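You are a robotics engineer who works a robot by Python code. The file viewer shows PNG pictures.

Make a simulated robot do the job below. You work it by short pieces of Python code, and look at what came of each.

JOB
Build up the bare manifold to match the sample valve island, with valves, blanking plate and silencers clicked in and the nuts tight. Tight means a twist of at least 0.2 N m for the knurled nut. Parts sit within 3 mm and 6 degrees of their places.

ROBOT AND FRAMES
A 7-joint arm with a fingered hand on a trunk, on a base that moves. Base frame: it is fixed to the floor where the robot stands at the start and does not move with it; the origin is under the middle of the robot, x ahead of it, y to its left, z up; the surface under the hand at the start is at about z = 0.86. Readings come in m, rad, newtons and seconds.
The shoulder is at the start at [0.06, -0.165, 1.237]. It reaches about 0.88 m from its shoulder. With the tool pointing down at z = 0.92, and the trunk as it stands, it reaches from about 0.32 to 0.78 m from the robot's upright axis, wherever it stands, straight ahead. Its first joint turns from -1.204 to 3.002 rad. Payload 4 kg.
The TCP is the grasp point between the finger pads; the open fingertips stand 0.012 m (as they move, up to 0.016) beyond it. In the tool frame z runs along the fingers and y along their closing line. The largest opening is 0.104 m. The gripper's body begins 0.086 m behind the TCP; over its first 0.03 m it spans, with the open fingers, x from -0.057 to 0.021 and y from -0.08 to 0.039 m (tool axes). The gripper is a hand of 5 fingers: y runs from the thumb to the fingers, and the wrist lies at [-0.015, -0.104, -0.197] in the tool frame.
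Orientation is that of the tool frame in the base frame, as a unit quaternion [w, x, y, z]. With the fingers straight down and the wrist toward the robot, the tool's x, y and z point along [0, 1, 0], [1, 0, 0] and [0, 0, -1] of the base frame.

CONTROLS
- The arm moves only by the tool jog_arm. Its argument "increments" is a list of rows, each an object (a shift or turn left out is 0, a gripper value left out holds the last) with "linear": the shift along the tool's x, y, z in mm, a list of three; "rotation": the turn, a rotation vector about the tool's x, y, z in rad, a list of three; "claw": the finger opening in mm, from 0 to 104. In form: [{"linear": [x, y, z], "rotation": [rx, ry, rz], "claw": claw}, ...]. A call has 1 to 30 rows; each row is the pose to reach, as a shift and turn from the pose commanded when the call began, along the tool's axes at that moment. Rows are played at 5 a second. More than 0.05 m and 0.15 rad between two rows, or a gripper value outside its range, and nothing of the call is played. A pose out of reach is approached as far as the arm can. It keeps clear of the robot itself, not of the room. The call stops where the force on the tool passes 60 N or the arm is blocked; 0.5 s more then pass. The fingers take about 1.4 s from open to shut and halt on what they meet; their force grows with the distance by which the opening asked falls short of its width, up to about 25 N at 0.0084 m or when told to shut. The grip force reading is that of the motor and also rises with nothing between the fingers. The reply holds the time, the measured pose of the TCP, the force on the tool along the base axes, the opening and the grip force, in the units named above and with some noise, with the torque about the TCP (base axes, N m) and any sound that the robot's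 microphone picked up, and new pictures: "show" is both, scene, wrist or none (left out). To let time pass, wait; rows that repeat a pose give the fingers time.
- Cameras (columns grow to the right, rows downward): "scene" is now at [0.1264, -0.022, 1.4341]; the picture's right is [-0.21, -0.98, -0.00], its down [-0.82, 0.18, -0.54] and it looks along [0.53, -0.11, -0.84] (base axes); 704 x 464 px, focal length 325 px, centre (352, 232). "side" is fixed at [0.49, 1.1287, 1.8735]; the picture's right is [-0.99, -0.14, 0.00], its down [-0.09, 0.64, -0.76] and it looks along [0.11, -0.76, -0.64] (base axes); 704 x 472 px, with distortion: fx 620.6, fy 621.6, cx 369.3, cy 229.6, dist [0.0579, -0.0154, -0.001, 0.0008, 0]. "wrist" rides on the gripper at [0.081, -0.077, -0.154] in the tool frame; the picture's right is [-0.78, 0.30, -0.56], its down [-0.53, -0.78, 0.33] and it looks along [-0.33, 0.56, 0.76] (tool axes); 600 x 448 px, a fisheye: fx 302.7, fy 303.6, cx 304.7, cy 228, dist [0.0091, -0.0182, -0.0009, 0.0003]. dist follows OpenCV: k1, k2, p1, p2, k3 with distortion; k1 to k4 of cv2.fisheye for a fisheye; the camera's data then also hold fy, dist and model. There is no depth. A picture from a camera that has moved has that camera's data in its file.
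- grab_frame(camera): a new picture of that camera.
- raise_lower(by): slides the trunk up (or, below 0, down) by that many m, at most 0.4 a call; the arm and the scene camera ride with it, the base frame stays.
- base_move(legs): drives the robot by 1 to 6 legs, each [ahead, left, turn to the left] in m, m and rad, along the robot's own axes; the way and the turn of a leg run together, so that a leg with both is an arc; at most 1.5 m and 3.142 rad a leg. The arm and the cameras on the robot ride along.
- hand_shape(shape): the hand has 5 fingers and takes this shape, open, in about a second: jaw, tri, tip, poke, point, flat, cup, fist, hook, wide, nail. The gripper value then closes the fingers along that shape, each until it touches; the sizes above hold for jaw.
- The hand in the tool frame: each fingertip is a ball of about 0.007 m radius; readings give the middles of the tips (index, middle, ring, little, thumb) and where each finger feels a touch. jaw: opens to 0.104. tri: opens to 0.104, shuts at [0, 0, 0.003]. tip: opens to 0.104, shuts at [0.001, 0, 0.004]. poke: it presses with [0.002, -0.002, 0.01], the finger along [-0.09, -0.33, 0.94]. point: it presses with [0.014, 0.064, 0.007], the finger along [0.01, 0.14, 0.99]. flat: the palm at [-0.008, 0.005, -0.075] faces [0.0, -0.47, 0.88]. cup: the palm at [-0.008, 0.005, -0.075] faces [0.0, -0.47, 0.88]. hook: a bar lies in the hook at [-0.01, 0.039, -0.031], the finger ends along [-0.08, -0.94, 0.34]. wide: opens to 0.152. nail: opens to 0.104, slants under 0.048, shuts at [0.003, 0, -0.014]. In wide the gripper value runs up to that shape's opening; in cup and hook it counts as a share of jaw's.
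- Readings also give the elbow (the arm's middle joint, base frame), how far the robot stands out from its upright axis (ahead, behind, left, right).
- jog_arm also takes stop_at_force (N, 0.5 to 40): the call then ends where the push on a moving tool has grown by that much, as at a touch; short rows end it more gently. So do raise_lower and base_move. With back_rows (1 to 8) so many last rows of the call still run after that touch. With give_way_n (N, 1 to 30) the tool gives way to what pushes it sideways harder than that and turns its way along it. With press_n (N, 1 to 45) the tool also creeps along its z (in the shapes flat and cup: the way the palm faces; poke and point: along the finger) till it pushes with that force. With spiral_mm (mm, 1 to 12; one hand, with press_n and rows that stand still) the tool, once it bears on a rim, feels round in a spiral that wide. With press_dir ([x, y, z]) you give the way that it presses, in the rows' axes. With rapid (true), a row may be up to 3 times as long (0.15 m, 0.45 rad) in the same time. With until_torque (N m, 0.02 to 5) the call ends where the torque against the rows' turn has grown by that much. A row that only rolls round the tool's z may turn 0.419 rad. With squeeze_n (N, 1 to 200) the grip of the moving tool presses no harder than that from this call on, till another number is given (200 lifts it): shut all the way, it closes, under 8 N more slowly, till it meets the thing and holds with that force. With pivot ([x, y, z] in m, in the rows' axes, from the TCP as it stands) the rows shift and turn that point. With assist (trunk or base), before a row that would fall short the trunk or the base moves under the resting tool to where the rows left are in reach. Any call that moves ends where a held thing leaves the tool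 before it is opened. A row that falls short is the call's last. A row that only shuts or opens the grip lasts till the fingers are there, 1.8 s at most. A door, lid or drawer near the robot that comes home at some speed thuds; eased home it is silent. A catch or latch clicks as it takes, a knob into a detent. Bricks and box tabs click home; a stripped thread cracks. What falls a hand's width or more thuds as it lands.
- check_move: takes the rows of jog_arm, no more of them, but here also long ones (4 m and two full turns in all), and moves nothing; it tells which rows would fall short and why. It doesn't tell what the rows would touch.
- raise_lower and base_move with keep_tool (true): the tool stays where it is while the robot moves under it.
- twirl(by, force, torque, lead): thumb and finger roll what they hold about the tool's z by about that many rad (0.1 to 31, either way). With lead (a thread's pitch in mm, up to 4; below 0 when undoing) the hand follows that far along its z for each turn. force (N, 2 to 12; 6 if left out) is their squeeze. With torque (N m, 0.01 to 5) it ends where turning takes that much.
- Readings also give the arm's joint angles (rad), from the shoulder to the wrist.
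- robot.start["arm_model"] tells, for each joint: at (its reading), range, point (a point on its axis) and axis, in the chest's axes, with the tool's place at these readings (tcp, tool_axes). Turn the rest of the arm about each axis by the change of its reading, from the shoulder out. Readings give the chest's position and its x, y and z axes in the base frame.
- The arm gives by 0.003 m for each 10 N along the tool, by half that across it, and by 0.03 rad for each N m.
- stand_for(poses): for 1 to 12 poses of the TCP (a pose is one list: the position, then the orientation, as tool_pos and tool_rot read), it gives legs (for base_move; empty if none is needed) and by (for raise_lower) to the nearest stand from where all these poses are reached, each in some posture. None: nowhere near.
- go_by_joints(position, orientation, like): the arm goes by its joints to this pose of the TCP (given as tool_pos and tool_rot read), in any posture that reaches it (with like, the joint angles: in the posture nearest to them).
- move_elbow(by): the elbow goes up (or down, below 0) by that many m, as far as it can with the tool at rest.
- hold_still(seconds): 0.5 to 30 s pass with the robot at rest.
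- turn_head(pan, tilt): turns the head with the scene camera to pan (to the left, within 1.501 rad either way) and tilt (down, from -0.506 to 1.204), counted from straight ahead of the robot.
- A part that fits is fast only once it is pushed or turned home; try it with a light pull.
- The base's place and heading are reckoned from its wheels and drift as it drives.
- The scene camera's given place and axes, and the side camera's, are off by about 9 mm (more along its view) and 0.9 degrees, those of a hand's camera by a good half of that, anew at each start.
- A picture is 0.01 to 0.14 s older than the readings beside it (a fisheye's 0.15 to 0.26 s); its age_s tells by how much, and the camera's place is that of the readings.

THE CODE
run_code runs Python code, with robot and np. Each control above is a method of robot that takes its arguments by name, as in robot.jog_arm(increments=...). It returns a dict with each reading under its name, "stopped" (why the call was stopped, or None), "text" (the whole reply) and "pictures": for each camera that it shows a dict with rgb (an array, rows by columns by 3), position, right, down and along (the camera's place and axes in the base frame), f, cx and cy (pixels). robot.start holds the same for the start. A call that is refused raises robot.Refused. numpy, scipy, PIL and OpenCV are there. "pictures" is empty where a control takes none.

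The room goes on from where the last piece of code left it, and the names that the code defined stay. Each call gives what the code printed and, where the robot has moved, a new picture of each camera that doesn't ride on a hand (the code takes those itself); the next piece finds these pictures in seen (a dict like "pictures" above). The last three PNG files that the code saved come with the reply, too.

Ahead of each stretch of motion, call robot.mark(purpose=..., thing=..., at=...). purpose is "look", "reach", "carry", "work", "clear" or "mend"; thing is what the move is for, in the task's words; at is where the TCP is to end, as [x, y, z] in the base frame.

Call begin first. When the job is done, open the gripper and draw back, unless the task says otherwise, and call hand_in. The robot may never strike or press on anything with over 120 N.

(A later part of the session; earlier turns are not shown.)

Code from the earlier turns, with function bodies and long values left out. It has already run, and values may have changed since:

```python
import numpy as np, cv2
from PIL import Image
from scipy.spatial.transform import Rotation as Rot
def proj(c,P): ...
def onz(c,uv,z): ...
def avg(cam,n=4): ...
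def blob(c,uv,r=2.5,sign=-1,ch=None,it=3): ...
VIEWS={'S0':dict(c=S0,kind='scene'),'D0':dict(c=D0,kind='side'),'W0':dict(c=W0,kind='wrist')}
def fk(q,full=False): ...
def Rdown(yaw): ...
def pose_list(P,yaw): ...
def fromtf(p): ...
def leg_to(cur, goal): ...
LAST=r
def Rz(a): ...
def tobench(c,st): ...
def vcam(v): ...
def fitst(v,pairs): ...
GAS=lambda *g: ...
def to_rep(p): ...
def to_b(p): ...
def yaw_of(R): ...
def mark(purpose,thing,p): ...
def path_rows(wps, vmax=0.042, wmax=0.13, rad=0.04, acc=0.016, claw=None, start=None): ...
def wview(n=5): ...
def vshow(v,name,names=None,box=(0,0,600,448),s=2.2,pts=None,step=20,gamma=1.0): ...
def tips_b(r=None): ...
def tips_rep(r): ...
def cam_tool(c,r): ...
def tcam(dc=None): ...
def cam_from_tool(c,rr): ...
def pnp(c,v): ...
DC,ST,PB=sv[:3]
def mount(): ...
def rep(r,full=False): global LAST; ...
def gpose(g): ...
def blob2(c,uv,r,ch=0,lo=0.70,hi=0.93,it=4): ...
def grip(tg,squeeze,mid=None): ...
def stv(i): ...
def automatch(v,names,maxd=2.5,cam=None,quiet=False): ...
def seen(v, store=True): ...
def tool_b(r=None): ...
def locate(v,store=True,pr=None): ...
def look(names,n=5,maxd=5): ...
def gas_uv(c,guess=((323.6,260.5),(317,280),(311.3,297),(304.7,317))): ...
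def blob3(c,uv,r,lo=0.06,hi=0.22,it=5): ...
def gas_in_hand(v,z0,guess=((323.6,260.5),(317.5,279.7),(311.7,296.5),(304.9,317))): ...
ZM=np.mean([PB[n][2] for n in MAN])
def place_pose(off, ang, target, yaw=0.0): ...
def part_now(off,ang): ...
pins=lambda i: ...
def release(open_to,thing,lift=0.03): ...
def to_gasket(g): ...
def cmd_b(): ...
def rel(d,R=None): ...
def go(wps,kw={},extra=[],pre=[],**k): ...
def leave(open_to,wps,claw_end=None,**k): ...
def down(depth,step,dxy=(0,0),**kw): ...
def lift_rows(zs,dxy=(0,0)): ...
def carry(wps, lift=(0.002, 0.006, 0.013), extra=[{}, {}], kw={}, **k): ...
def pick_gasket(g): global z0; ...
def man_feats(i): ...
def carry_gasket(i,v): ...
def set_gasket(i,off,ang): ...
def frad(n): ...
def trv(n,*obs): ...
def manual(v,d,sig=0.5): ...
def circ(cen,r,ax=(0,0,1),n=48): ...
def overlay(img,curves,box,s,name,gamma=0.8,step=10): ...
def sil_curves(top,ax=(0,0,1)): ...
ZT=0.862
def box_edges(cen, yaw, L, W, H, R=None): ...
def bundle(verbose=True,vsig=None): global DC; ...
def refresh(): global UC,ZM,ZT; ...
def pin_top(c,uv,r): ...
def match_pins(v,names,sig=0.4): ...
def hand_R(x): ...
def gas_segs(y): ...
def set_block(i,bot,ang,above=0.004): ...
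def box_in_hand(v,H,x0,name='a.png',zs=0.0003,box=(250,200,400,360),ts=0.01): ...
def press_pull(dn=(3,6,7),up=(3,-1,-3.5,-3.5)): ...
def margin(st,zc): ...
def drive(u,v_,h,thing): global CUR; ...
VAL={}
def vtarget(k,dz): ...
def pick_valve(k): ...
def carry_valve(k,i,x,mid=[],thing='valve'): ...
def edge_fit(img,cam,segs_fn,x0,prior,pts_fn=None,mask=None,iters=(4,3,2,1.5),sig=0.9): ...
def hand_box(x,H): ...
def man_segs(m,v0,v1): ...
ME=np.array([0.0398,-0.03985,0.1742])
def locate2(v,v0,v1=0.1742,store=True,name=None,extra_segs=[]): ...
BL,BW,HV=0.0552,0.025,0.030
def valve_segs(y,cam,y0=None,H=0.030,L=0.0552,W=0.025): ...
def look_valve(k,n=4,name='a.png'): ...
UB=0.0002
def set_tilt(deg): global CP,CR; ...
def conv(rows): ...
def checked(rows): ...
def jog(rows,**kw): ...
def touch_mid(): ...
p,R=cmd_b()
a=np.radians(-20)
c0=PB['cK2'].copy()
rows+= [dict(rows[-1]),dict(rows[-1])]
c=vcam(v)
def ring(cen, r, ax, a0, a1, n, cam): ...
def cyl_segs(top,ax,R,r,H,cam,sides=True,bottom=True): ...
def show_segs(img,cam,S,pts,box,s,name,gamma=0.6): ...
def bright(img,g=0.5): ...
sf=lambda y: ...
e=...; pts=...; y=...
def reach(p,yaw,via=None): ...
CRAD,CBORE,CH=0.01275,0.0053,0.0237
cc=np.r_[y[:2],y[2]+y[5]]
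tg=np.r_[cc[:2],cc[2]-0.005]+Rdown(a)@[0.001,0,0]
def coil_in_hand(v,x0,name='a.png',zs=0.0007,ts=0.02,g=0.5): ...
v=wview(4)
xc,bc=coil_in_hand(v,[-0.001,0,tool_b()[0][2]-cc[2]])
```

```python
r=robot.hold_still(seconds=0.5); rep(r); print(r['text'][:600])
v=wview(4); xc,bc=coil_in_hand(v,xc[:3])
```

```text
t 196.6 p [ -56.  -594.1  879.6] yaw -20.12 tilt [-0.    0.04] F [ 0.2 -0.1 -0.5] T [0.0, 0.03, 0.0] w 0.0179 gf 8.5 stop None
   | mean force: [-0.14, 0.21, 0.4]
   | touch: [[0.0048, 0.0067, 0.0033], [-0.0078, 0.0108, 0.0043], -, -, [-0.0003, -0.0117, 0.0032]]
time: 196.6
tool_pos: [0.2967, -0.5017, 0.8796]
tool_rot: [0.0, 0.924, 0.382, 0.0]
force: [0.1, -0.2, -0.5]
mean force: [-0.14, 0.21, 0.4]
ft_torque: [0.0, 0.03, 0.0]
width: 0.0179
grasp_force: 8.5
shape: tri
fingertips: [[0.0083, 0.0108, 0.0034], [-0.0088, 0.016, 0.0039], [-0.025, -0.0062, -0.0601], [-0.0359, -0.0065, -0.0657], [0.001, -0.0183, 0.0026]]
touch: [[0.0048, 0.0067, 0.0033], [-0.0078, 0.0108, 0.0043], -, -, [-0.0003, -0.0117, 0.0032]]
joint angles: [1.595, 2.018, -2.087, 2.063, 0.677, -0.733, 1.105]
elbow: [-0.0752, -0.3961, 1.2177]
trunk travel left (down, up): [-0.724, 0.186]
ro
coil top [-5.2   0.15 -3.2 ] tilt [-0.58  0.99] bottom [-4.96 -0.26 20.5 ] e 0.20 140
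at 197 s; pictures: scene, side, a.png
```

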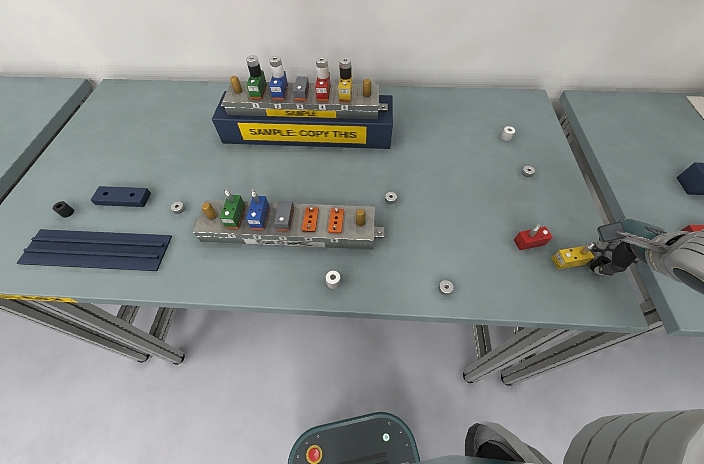

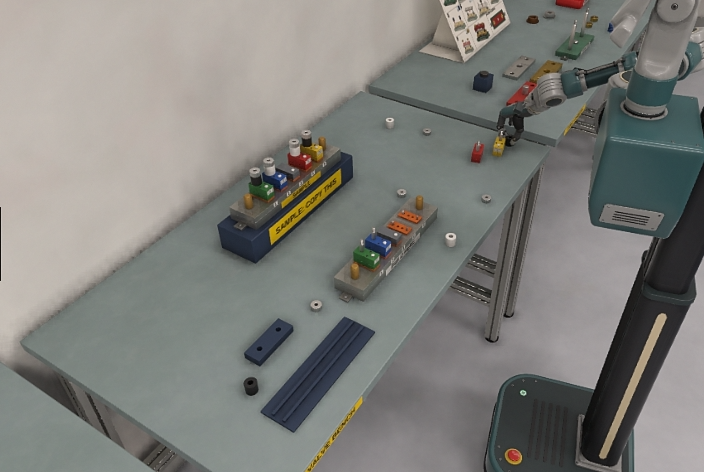

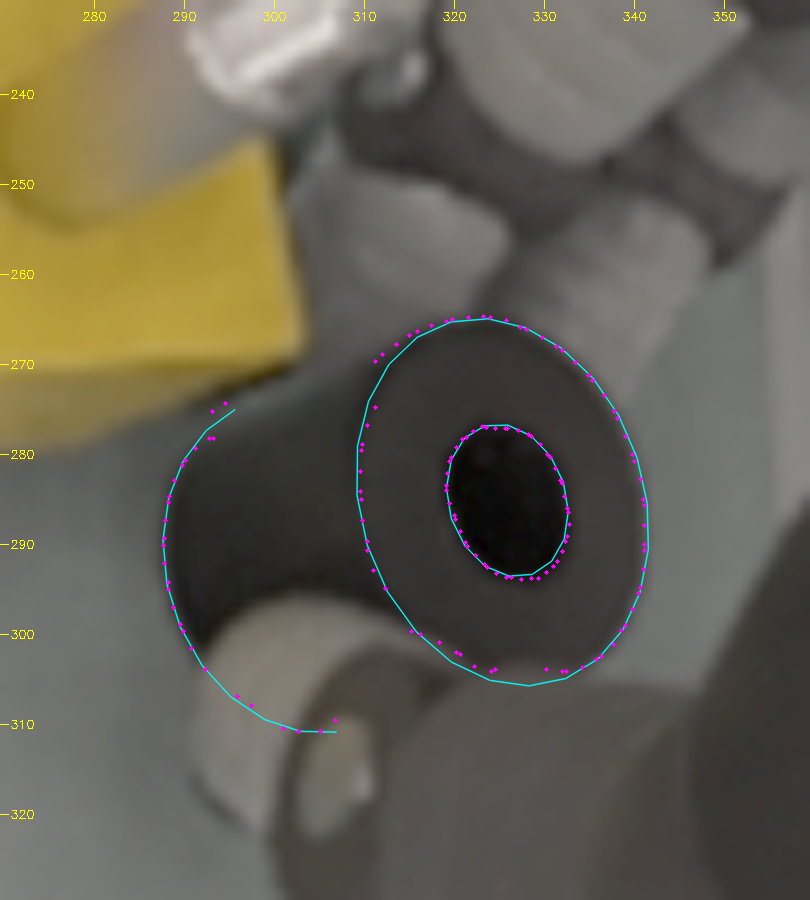

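```python
p,R=cmd_b(); mark('mend','black coil',p+R@[-0.0055,0,0])
r=jog([{'claw':33},{'linear':[-3,0,0]},{'linear':[-5.5,0,0]},{'linear':[-5.5,0,0]},{'linear':[-5.5,0,0],'claw':0},{'linear':[-5.5,0,0]},{'linear':[-5.5,0,0]}],squeeze_n=12)
print([l for l in r['text'].split('\n') if l.startswith('fingertips')])
v=wview(4); xc,bc=coil_in_hand(v,[0,0,-0.0035])
```

```text
t 199.9 p [ -58.4 -598.3  880.3] yaw -20.06 tilt [0.04 0.04] F [ 0.1 -1.1  0.3] T [0.01, -0.02, 0.03] w 0.0191 gf 9.1 stop None
   | mean force: [0.02, -0.03, 0.08]
   | touch: [[0.0075, 0.013, 0.0038], [-0.0053, 0.0117, 0.0041], -, -, [0.0003, -0.0115, 0.0028]]
   | joints allow a turn about the tool's z of: [2.094, -0.349]
['fingertips: [[0.0086, 0.0179, 0.0047], [-0.0072, 0.0145, 0.0038], [-0.0239, -0.0063, -0.0591], [-0.0351, -0.0078, -0.0659], [-0.0005, -0.0161, 0.0027]]']
coil top [ 1.94  2.16 -3.46] tilt [0.81 1.12] bottom [ 1.6   1.7  20.23] e 0.19 146
at 200 s; pictures: scene, side, a.png
```

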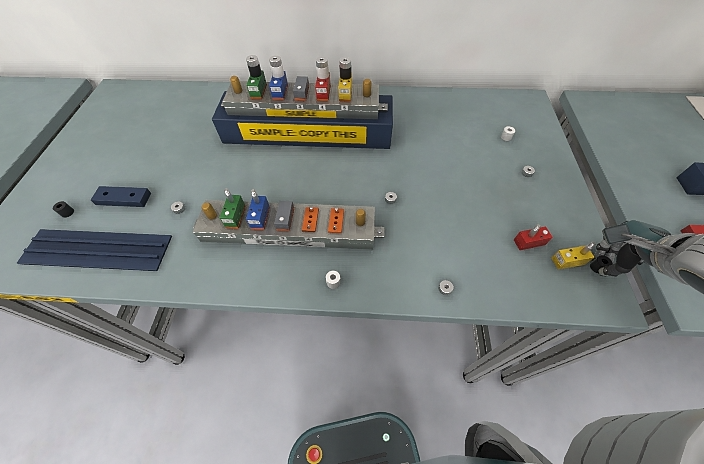

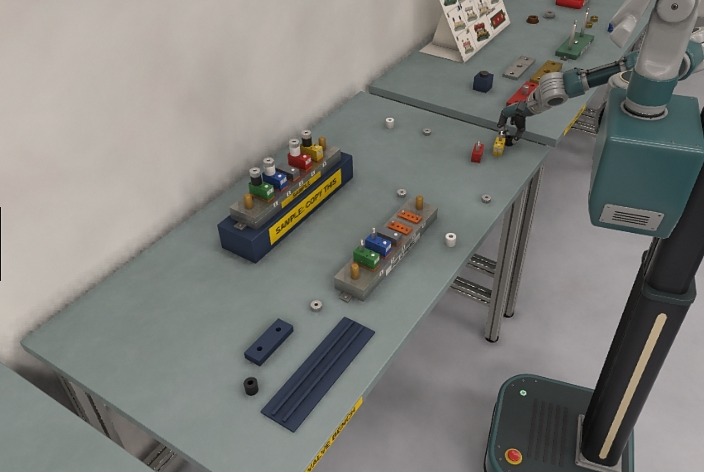

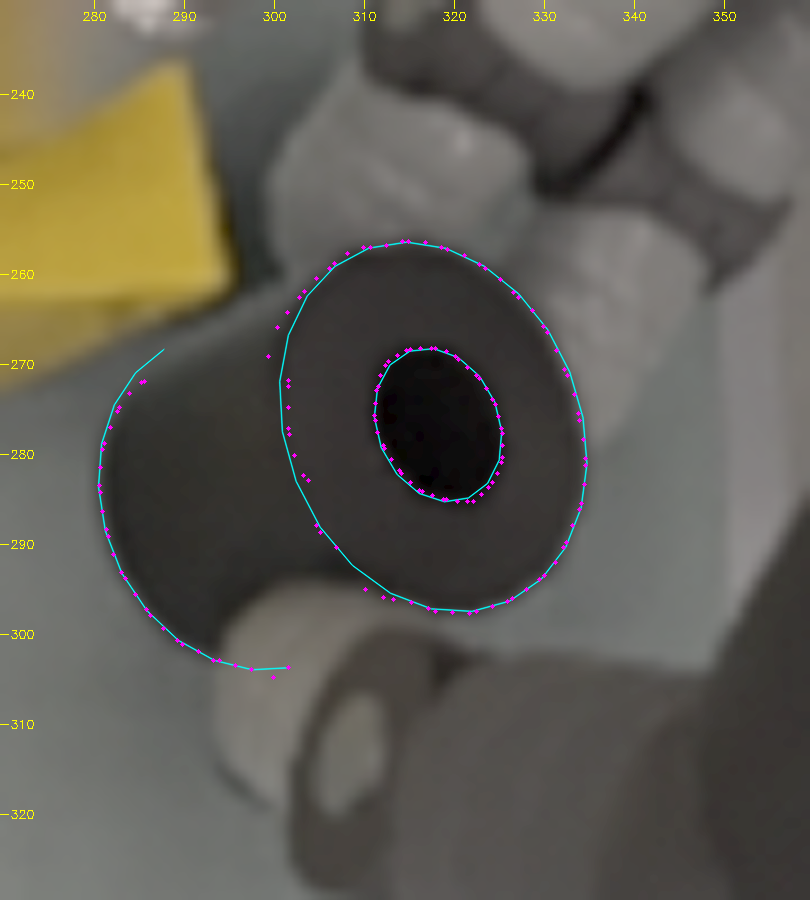

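```python
US=0.012; ZS=ZM+0.0683; ZV=ZM+0.035
def carry_coil(i,bc,thing,mid=[],yaw=0.0,hov=0.008):
    p,R=tool_b(); tp,tR=place_pose(bc,0,(UB+US,stv(i),ZS+hov),yaw)
    mark('carry',thing,tp-[0,0,ZS+hov-ZV])
    carry([(np.r_[p[:2],1.012],yaw_of(R),0.05)]+mid+[(np.r_[tp[:2],1.018],tR,0.02),(tp,tR)],acc=0.012,lift=(0.003,0.009,0.02))
    assert not LAST['stopped']
    return wview(5)
v=carry_coil(1,bc,'black coil')
xc,bc=coil_in_hand(v,xc[:3],name='c.png')
c=vcam(v)
Image.fromarray(c['rgb']).resize((1200,896)).save('b.png')
overlay(c,[proj(c,circ((UB+US,stv(i),z),0.0045)) for i in (1,2) for z in (ZV,ZS)]+[proj(c,np.linspace(a_,b_,5)) for a_,b_ in man_segs(ME,-0.17,0.1742)],(160,170,380,400),4.5,'a.png',gamma=0.7,step=20)
```

```text
t 206.3 p [ 12.3  97.8 989.6] yaw -0.09 tilt [0.23 0.01] F [-0.   0.1 -0.2] T [0.02, -0.02, -0.01] w 0.0166 gf 8.4 stop None
   | mean force: [-0.11, 0.04, -0.36]
   | touch: [[0.0075, 0.0131, 0.004], [-0.0055, 0.0096, 0.0041], -, -, [-0.0001, -0.0113, 0.0025]]
   | joints allow a turn about the tool's z of: [1.396, -2.967]
coil top [ 2.12  1.57 -2.79] tilt [1.06 0.94] bottom [ 1.68  1.18 20.91] e 0.19 145
at 206 s; pictures: scene, side, c.png, b.png, a.png
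```

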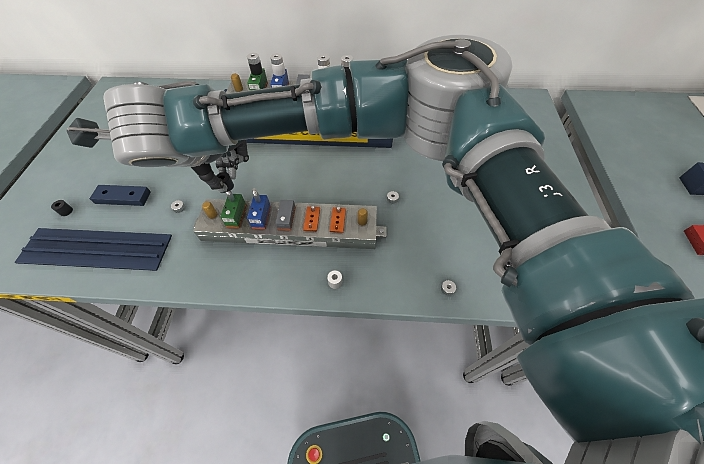

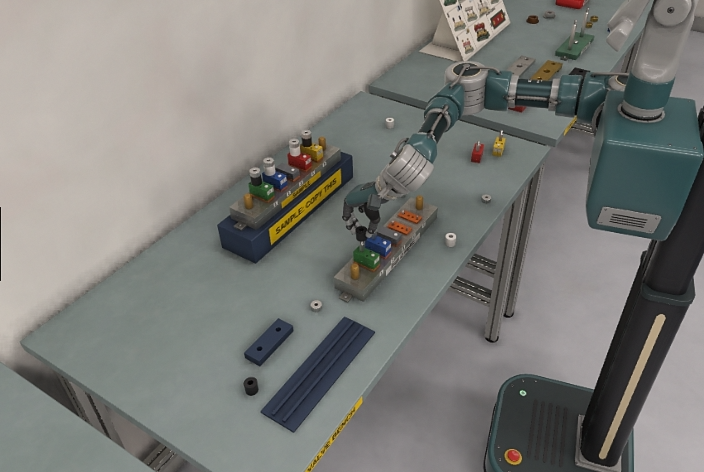

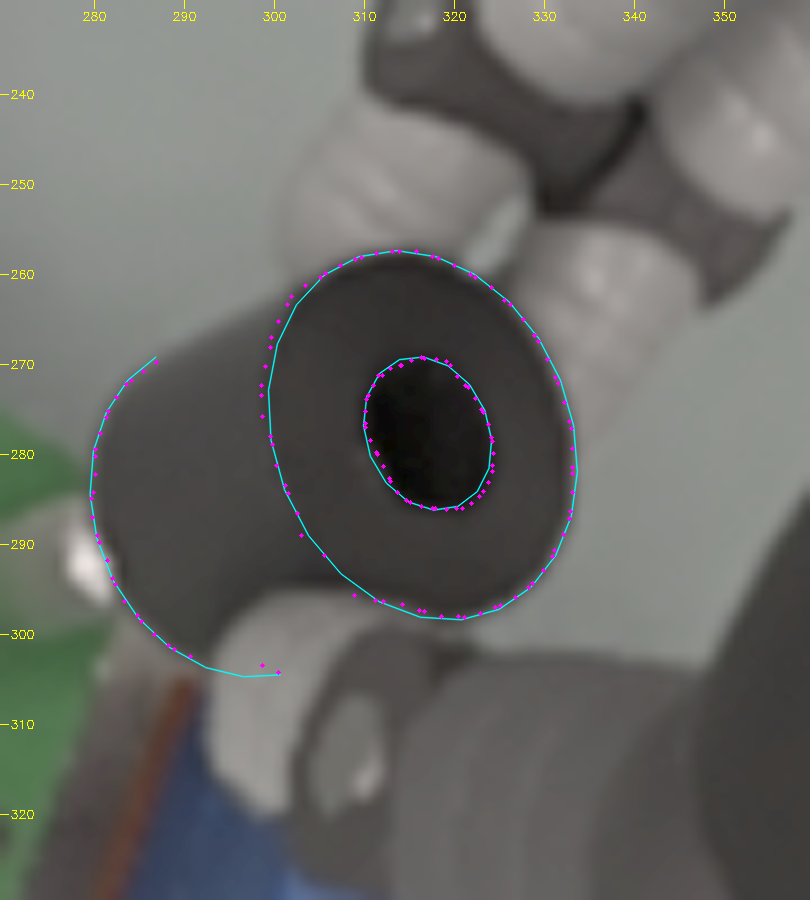

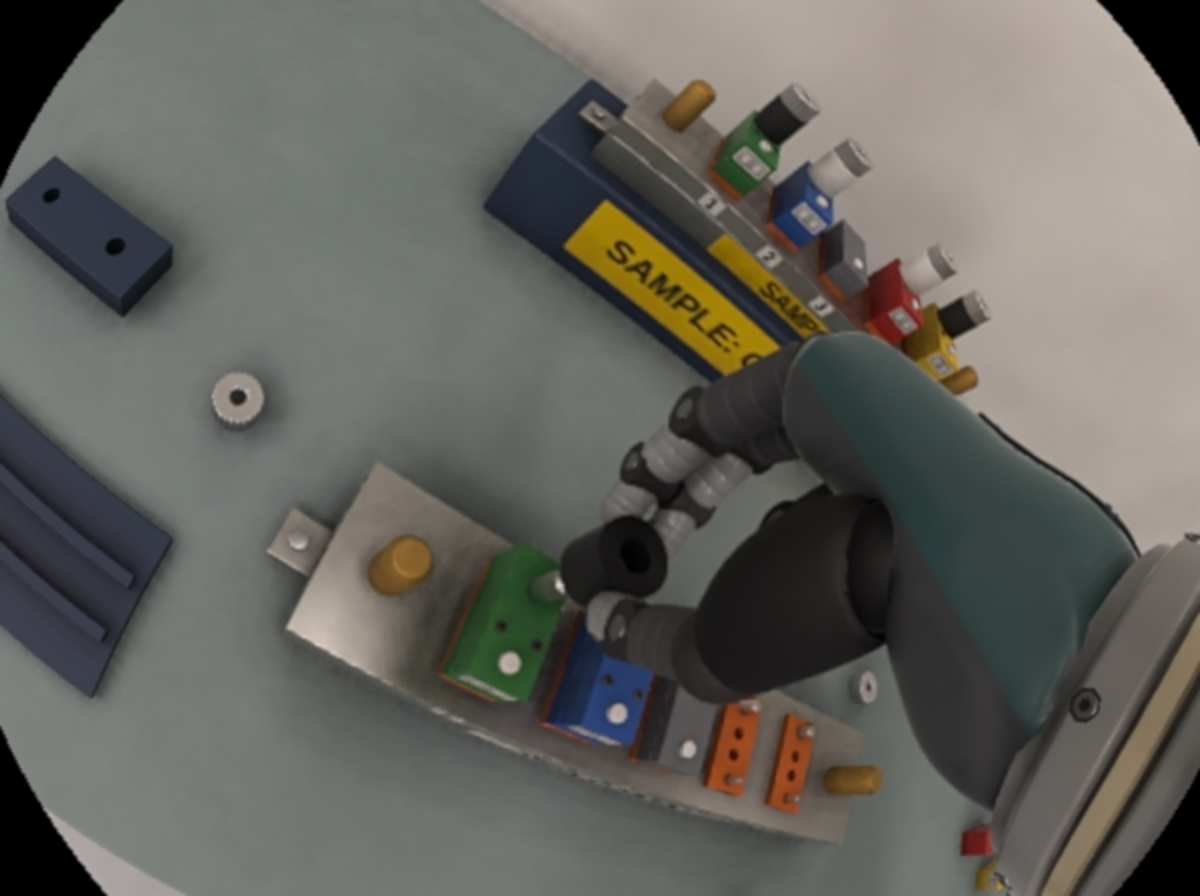

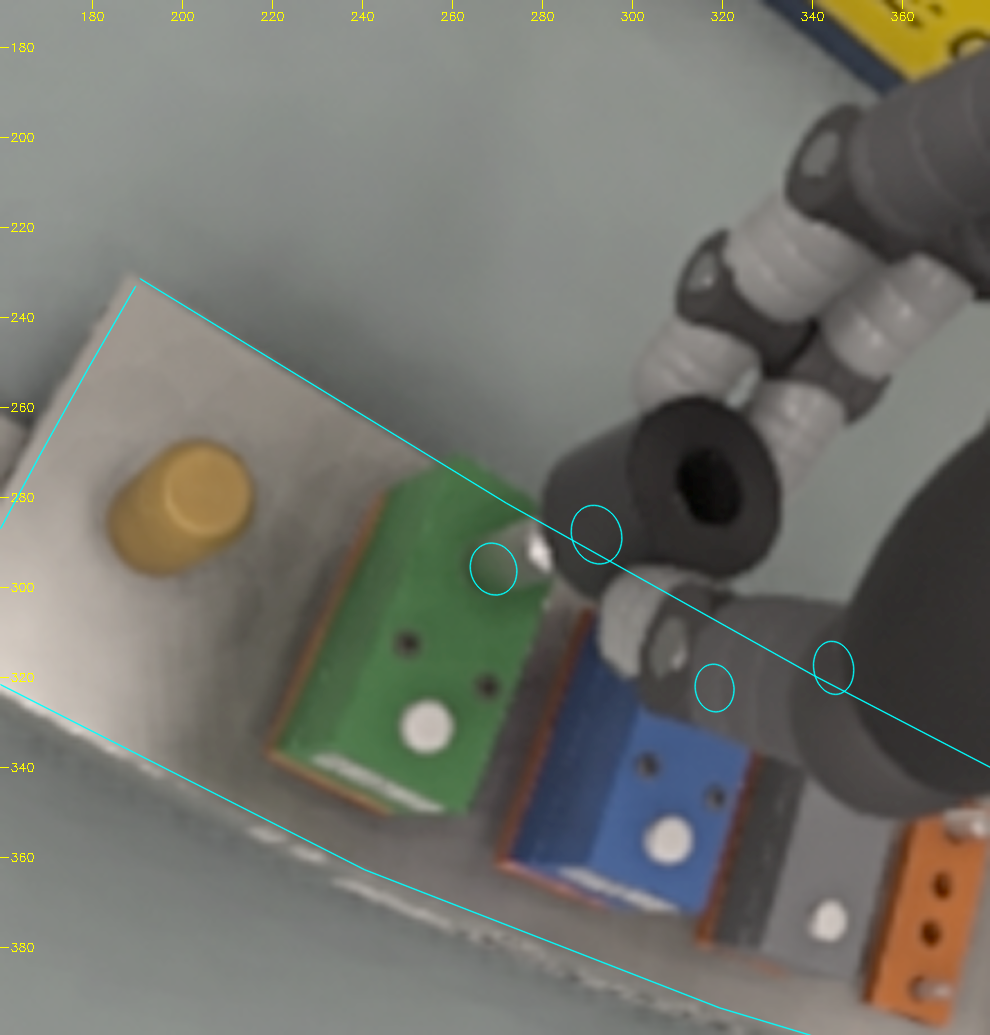

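```python
print(v, list(VIEWS)[-7:]); vh=v
v0_=list(VIEWS)[-5]; c5=vcam(v0_); print(v0_,VIEWS[v0_]['r']['time'])
FV={}
for k in 'RY':
    y0=VAL[k].copy(); sg=lambda y:valve_segs(y,c5,y0)
    yv,pts,e=edge_fit(c5['rgb'],c5,sg,y0,np.array([.003,.003,.05,.0007]),iters=(6,4,2,1.5)); FV[k]=yv; print(k,np.round((yv-y0)*1000,1),e)
cur=[]
for k in 'RY':
    yv=FV[k]; cur+=[proj(c5,np.linspace(a_,b_,5)) for a_,b_ in valve_segs(yv,c5,VAL[k])]
    for z,rr in((0,0.0045),(0.0333,0.003)): cur.append(proj(c5,circ(np.r_[yv[:2],yv[3]+z]+Rz(yv[2])@[US,0,0],rr)))
_=overlay(c5,cur,(90,115,290,290),6,'a.png',gamma=0.8)
print(list(PB))
```

```text
W59 ['W53', 'W54', 'W55', 'W56', 'W57', 'W58', 'W59']
W55 193.1
R [ 0.8  0.9 -3.1  0.9] 0.23471862310612185
Y [ 0.7  1.1 -1.3  1.3] 0.3461956637529989
['cK1', 'cK2', 'cW1', 'cW2', 'dB', 'dG', 'dP', 'dR', 'dY', 'g10', 'g11', 'g12', 'g13', 'g20', 'g21', 'g22', 'g23', 'g30', 'g31', 'g32', 'g33', 'g40', 'g41', 'g42', 'g43', 'g50', 'g51', 'g52', 'g53', 'hY1', 'hY2', 'mL', 'mR', 'nA', 'nB', 'nC', 'nD', 'p1f', 'p1r', 'p2f', 'p2r', 'p3f', 'p3r', 'p4f', 'p4r', 'p5f', 'p5r', 's1', 's2', 'q1r', 'q1f', 'q2r', 'q2f', 'q3r', 'q3f', 'q4r', 'q4f', 'q5r', 'q5f', 'cRL', 'bL']
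at 206 s; pictures: a.png
```

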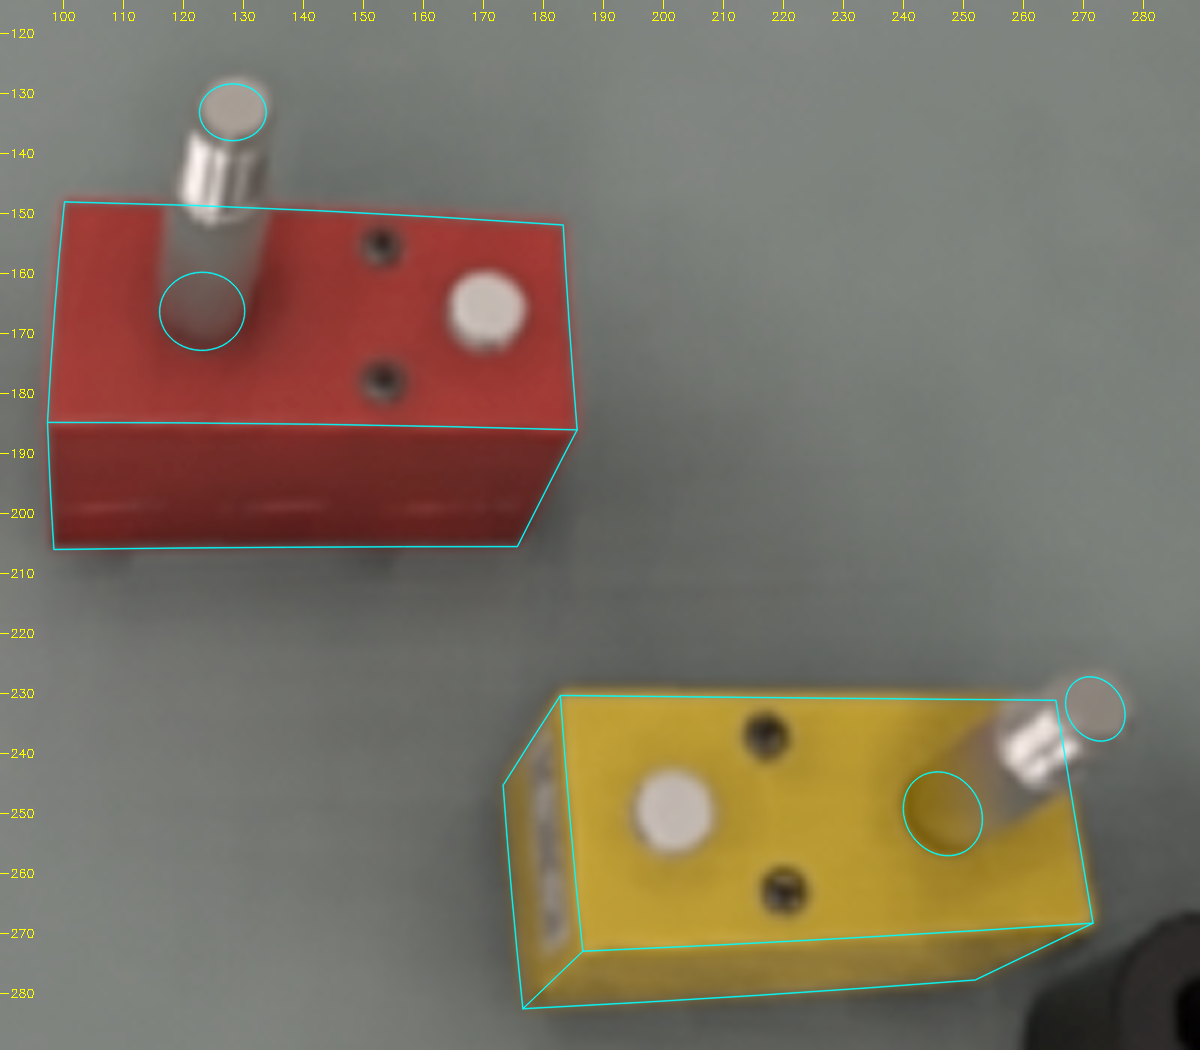

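```python
px={'R':[(153,155.6),(153.4,178),(170.8,166)],'Y':[(217.2,237),(220.3,263),(202,249.6)]}
for k in 'RY':
    yv=FV[k]
    for j,uv in enumerate(px[k]):
        q=blob(c5,uv,4.0 if j<2 else 7,-1 if j<2 else 1,2 if j==2 else 0,it=5)
        print(k,j,np.round(q,1),[np.round(Rz(-yv[2])@(onz(c5,q,yv[3]+dz)[0]-np.r_[yv[:2],yv[3]])*1000,2).tolist() for dz in (0,0.001,0.002)])
```

```text
R 0 [153.3 155.4] [[-7.27, -8.56, 0.0], [-7.1, -7.92, 1.0], [-6.93, -7.27, 2.0]]
R 1 [153.7 177.9] [[-7.34, 7.42, 0.0], [-7.17, 7.97, 1.0], [-7.0, 8.52, 2.0]]
R 2 [170.6 165.9] [[-18.49, -1.43, 0.0], [-18.26, -0.83, 1.0], [-18.02, -0.23, 2.0]]
Y 0 [217.3 237. ] [[-6.46, 8.55, 0.0], [-6.84, 8.23, 1.0], [-7.22, 7.9, 2.0]]
Y 1 [220.2 263.2] [[-6.6, -7.57, 0.0], [-6.97, -7.8, 1.0], [-7.35, -8.03, 2.0]]
Y 2 [201.8 249.8] [[-17.07, 0.74, 0.0], [-17.38, 0.46, 1.0], [-17.7, 0.18, 2.0]]
at 206 s; pictures: none, as the robot has not moved
```

```python
for i in (1,2,4,5):
    PB['va%d'%i]=np.array([UB-0.007,stv(i)+0.008,ZV+0.001]); PB['vb%d'%i]=np.array([UB-0.007,stv(i)-0.008,ZV+0.001]); PB['vd%d'%i]=np.array([UB-0.0179,stv(i),ZV+0.0022])
def match_valves(v,names,maxd=4,sig=0.3):
    for it in range(2):
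        c=vcam(v); d={}
        for n in names:
            uv=proj(c,PB[n])[0]; dot=n[1]=='d'; r=(0.0045 if dot else 0.0027)*303/np.linalg.norm(PB[n]-c['position'])+0.3
            ch=({'1':0,'2':0,'4':1,'5':2}[n[2]] if dot else {'1':1,'2':2,'4':0,'5':0}[n[2]])
            q=blob(c,uv,r,1 if dot else -1,ch,it=6)
            if np.linalg.norm(q-uv)<maxd: d[n]=q
            else: print('skip',n,uv,q)
        manual(v,d,sig); locate(v,it==1,pr=[.002]*3+[.0015]*3)
    print({k:np.round(d[k]-proj(vcam(v),PB[k])[0],1).tolist() for k in d})
v=vh; print(tool_b()[0])
automatch(v,['bL','nA'])
match_valves(v,['va1','vb1','vd1','va2','vb2','vd2'])
locate2(v,0.125,name='a.png')
print(part_now(bc,0),part_now(xc[:3],0),'target',UB+US,stv(1),ZS)
```

```text
[0.0123 0.0978 0.9896]
skip W59 bL [151.7121 270.1596] [158.0577 273.6264]
W59 seen [ 12.4  96.4 988.6] yaw -0.05 tilt [0.21 0.03] n 7 rms 0.28 d [ 1.3  1.   2.3  0.2 -0.5 -0.5]
{'va1': [0.2, -0.3], 'vb1': [-0.2, 0.0], 'vd1': [-0.5, 0.3], 'va2': [0.1, -0.2], 'vb2': [0.0, -0.1], 'vd2': [0.0, 0.7]}
W59 seen2 [ 12.6  96.1 988.1] yaw 0.00 tilt [0.2  0.05] edge 0.09 n 67 pts 0.28 d [ 1.4  1.2  2.8  0.7 -1.3 -1. ]
(array([0.0138, 0.0978, 0.9672]), np.float64(0.0017562376727674972)) (array([0.0141, 0.0982, 0.9909]), np.float64(0.0017562376727674972)) target 0.0122 0.09988441275331122 0.9635674449656796
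at 206 s; pictures: a.png
```

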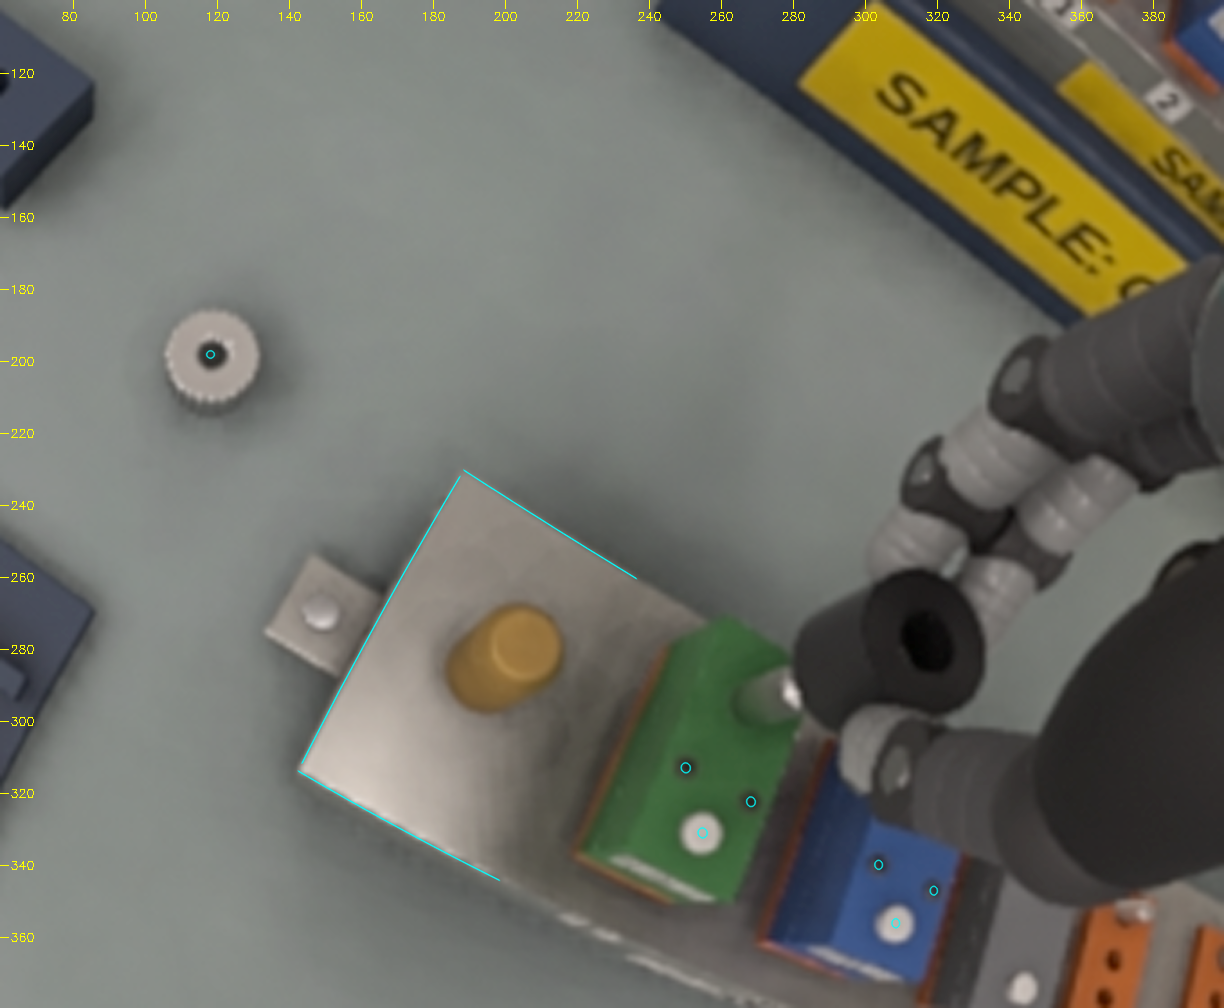

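```python
def set_coil(i,xc,bc,yaw=0.0):
    off=np.r_[0.7*bc[:2]+0.3*xc[:2],bc[2]]
    tp,tR=place_pose(off,0,(UB+US,stv(i),ZS+0.002),yaw)
    go([(tp,tR,0.0015),(np.r_[tp[:2],ZV+bc[2]-0.003],tR)],vmax=0.0045,acc=0.003,kw=dict(stop_at_force=3))
    h=(tool_b()[0][2]-bc[2]-ZV)*1000; print('coil bottom over valve',h); return h
h=set_coil(1,xc,bc)
Image.fromarray(avg('wrist',2)['rgb']).resize((1200,896)).save('a.png')
```

```text
t 209.2 p [ 11.5  98.2 950.9] yaw 0.04 tilt [0.25 0.1 ] F [ 0.8  0.7 -0.3] T [0.02, -0.02, -0.01] w 0.0166 gf 9.5 stop stopped in row 11: the force on the tool changed by as much as was asked; the commanded pose now lies on the row's line, as far along as the tool got
   | touch: [[0.0075, 0.0135, 0.0034], [-0.0063, 0.0099, 0.0038], -, -, [0.0, -0.0106, 0.0026]]
   | joints allow a turn about the tool's z of: [1.396, -2.967]
   | stopped in row 11: the force on the tool changed by as much as was asked; the commanded pose now lies on the row's line, as far along as the tool got
coil bottom over valve -0.2751655763096883
at 209 s; pictures: scene, side, a.png
```

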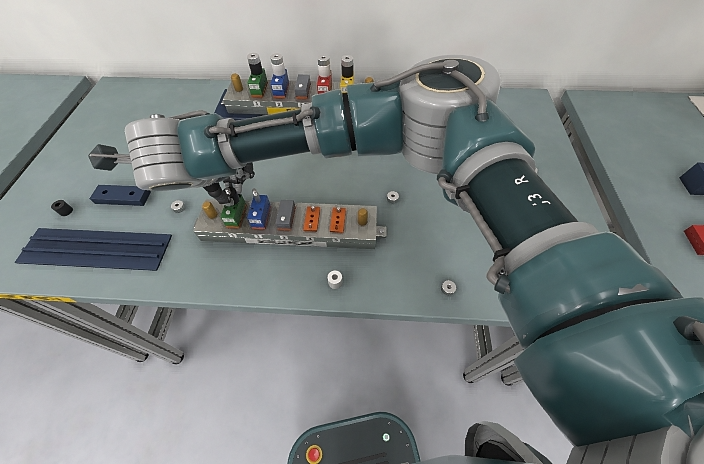

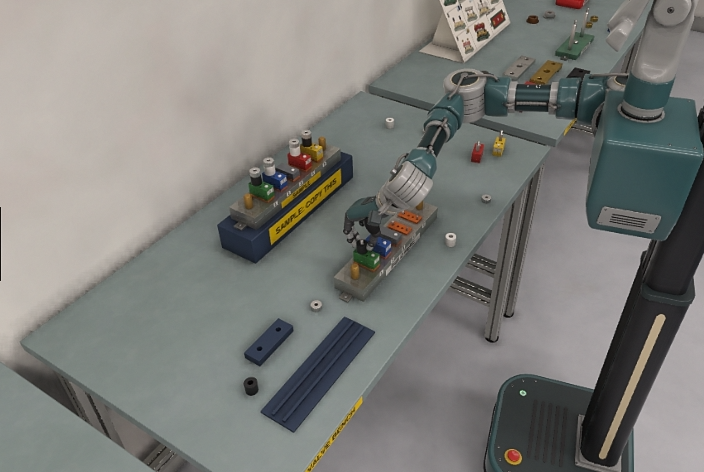

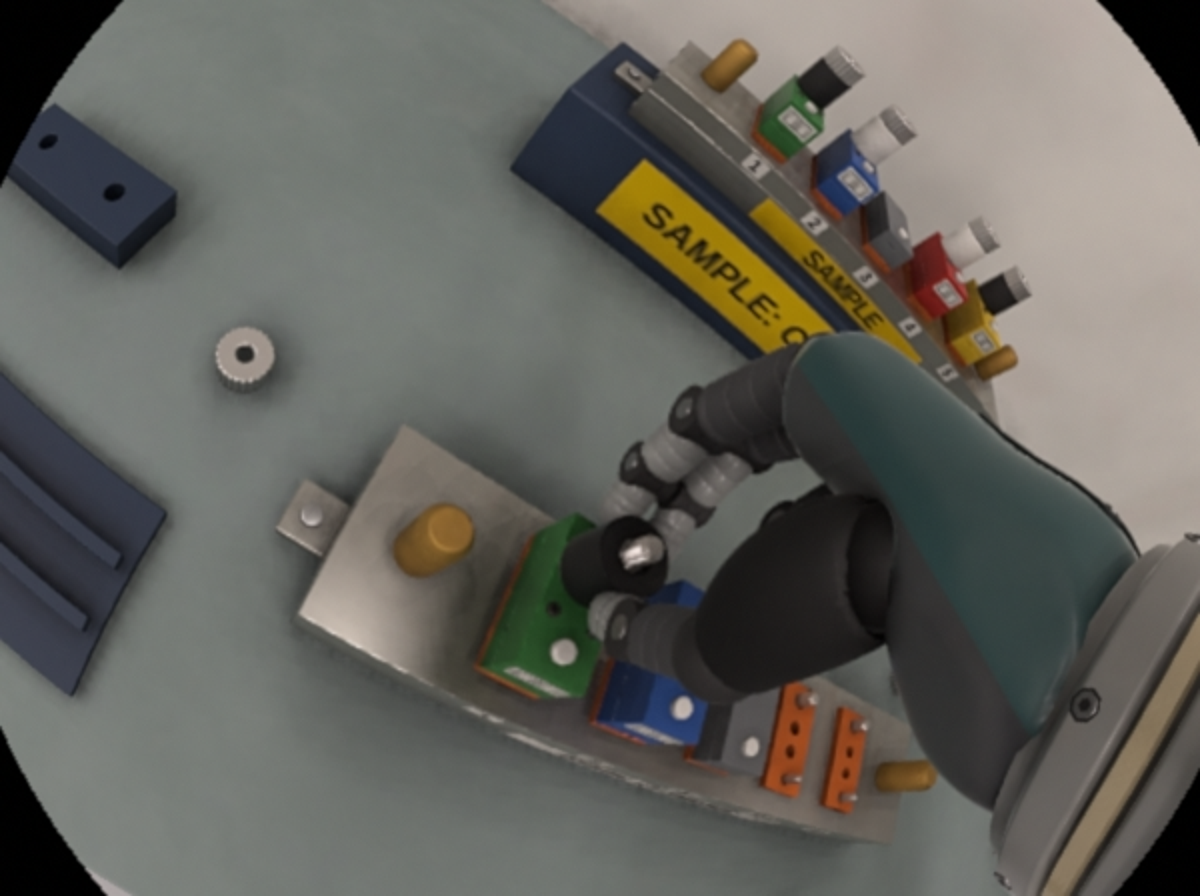

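```python
def to_next(open_to,thing0,thing1,tg,a,claw_end,mid=[],zc=1.005,zin=0.975,rad=0.04,acc=0.012,lag=2):
    p,R=cmd_b()
    mark('clear',thing0,np.r_[p[:2],zc])
    rows=[{'claw':open_to}]+path_rows([(np.r_[p[:2],zc],R,0.03)]+mid+[(np.r_[tg[:2],zin],a,rad),(tg,a)],start=(p,R),claw=[(0,open_to),(0.12,open_to),(0.55,claw_end),(1,claw_end)],acc=acc)
    rows+=[dict(rows[-1])]*lag; print(len(rows)); checked(rows)
    mark('reach',thing1,tg)
    return jog(rows)
VAL['R'][2]=FV['R'][2]; VAL['Y'][2]=FV['Y'][2]
a=VAL['R'][2]; tg=vtarget('R',0.019)
r=to_next(36,'black coil','red valve',tg,a,72,zin=0.985)
print(r['text'][-420:])
v=look_valve('R')
```

```text
23
t 215.3 p [ -10.1 -482.1  910.8] yaw 105.57 tilt [-0.31 -0.37] F [ 0.7 -1.   0. ] T [0.0, -0.02, 0.03] w 0.0728 gf 0.1 stop None
   | mean force: [0.17, 0.01, 0.16]
   | joints allow a turn about the tool's z of: [1.222, -1.745]
.649, 1.513, 2.234, -1.321, -1.772]
elbow: [0.0894, -0.4476, 1.2154]
joints allow a turn about the tool's z of: [1.222, -1.745]
trunk travel left (down, up): [-0.72, 0.19]
robot x, y, heading: [0.0794, 0.0643, -0.182]
stands out: [0.449, 0.24, 0.24, 0.584]
chest position: [0.0804, 0.0603, 1.2243]
chest axes: [[0.9845, -0.1755, -0.0014], [0.1755, 0.9845, 0.0043], [0.0006, -0.0044, 1.0]]
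head pan, tilt: [-0.208, 0.998]
R offset [-1.1  1.  -0.8  0.3] e 0.19 n 106 hand [  -9.1 -482.6  911.1]
at 215 s; pictures: scene, side, a.png
```

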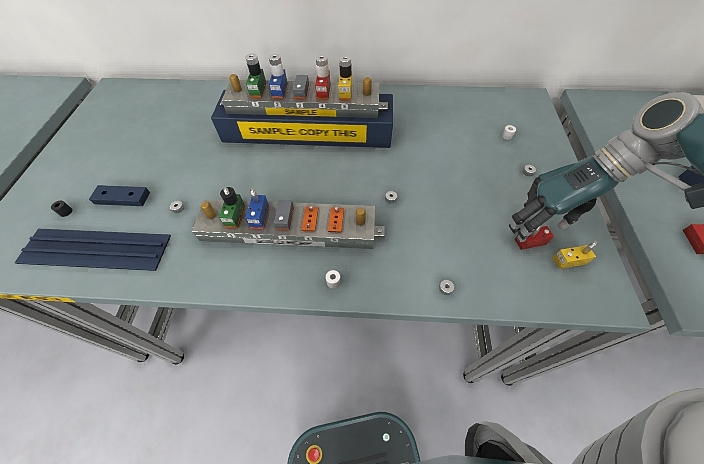

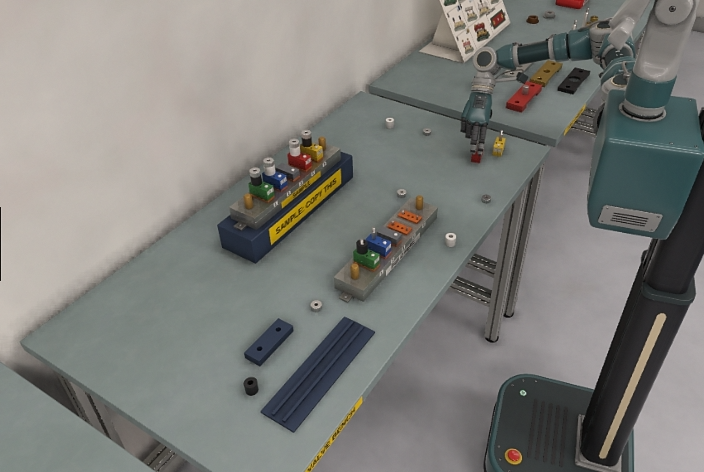

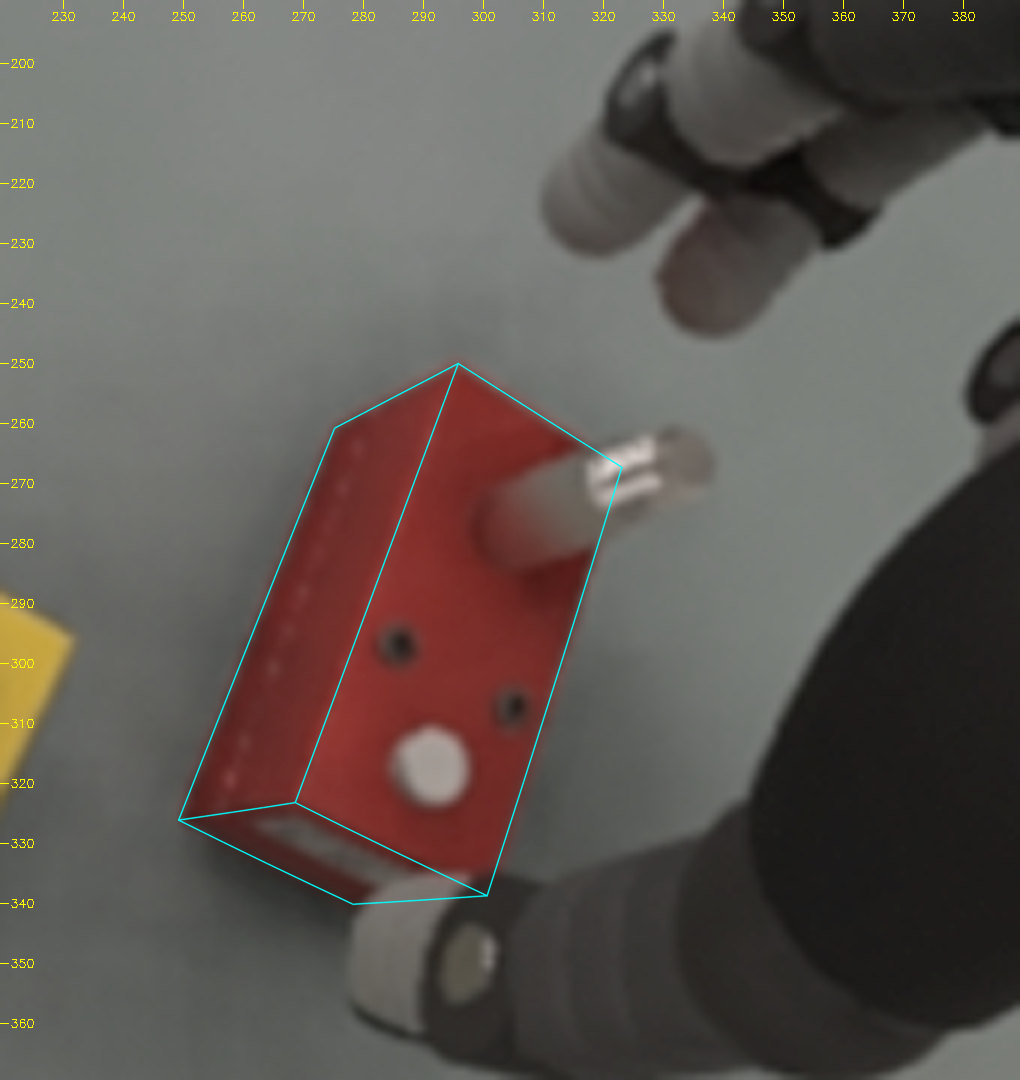

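```python
def pick_valve(k,thing):
    a=VAL[k][2]; tg=vtarget(k,-0.005); mark('reach',thing,tg)
    go([(tg+[0,0,0.016],a,0.005),(tg,a)],vmax=0.009,acc=0.006,extra=[{'claw':63},{'claw':0},{}],kw=dict(squeeze_n=14))
    assert 0.046<LAST['width']<0.057
    v=wview(4); x=box_in_hand(v,HV,[0,touch_mid(),tool_b()[0][2]-VAL[k][3]],name='c.png',zs=0.0007,ts=0.003); return x
x=pick_valve('R','red valve')
```

```text
t 218.2 p [  -8.2 -480.6  886.2] yaw 106.09 tilt [-0.02 -0.33] F [ 0.2 -0.8 -0.4] T [0.0, 0.02, 0.01] w 0.0501 gf 14.3 stop None
   | mean force: [-0.14, -0.08, -0.25]
   | touch: [[0.0085, 0.0274, 0.0037], [-0.0085, 0.0279, 0.0031], -, -, [0.0005, -0.0275, 0.0027]]
   | joints allow a turn about the tool's z of: [1.222, -1.745]
box in hand [-0.25  0.68 -3.83] yaw -0.57 tilt [-0.01  0.01] n 94 med 0.25
at 218 s; pictures: scene, side, c.png
```

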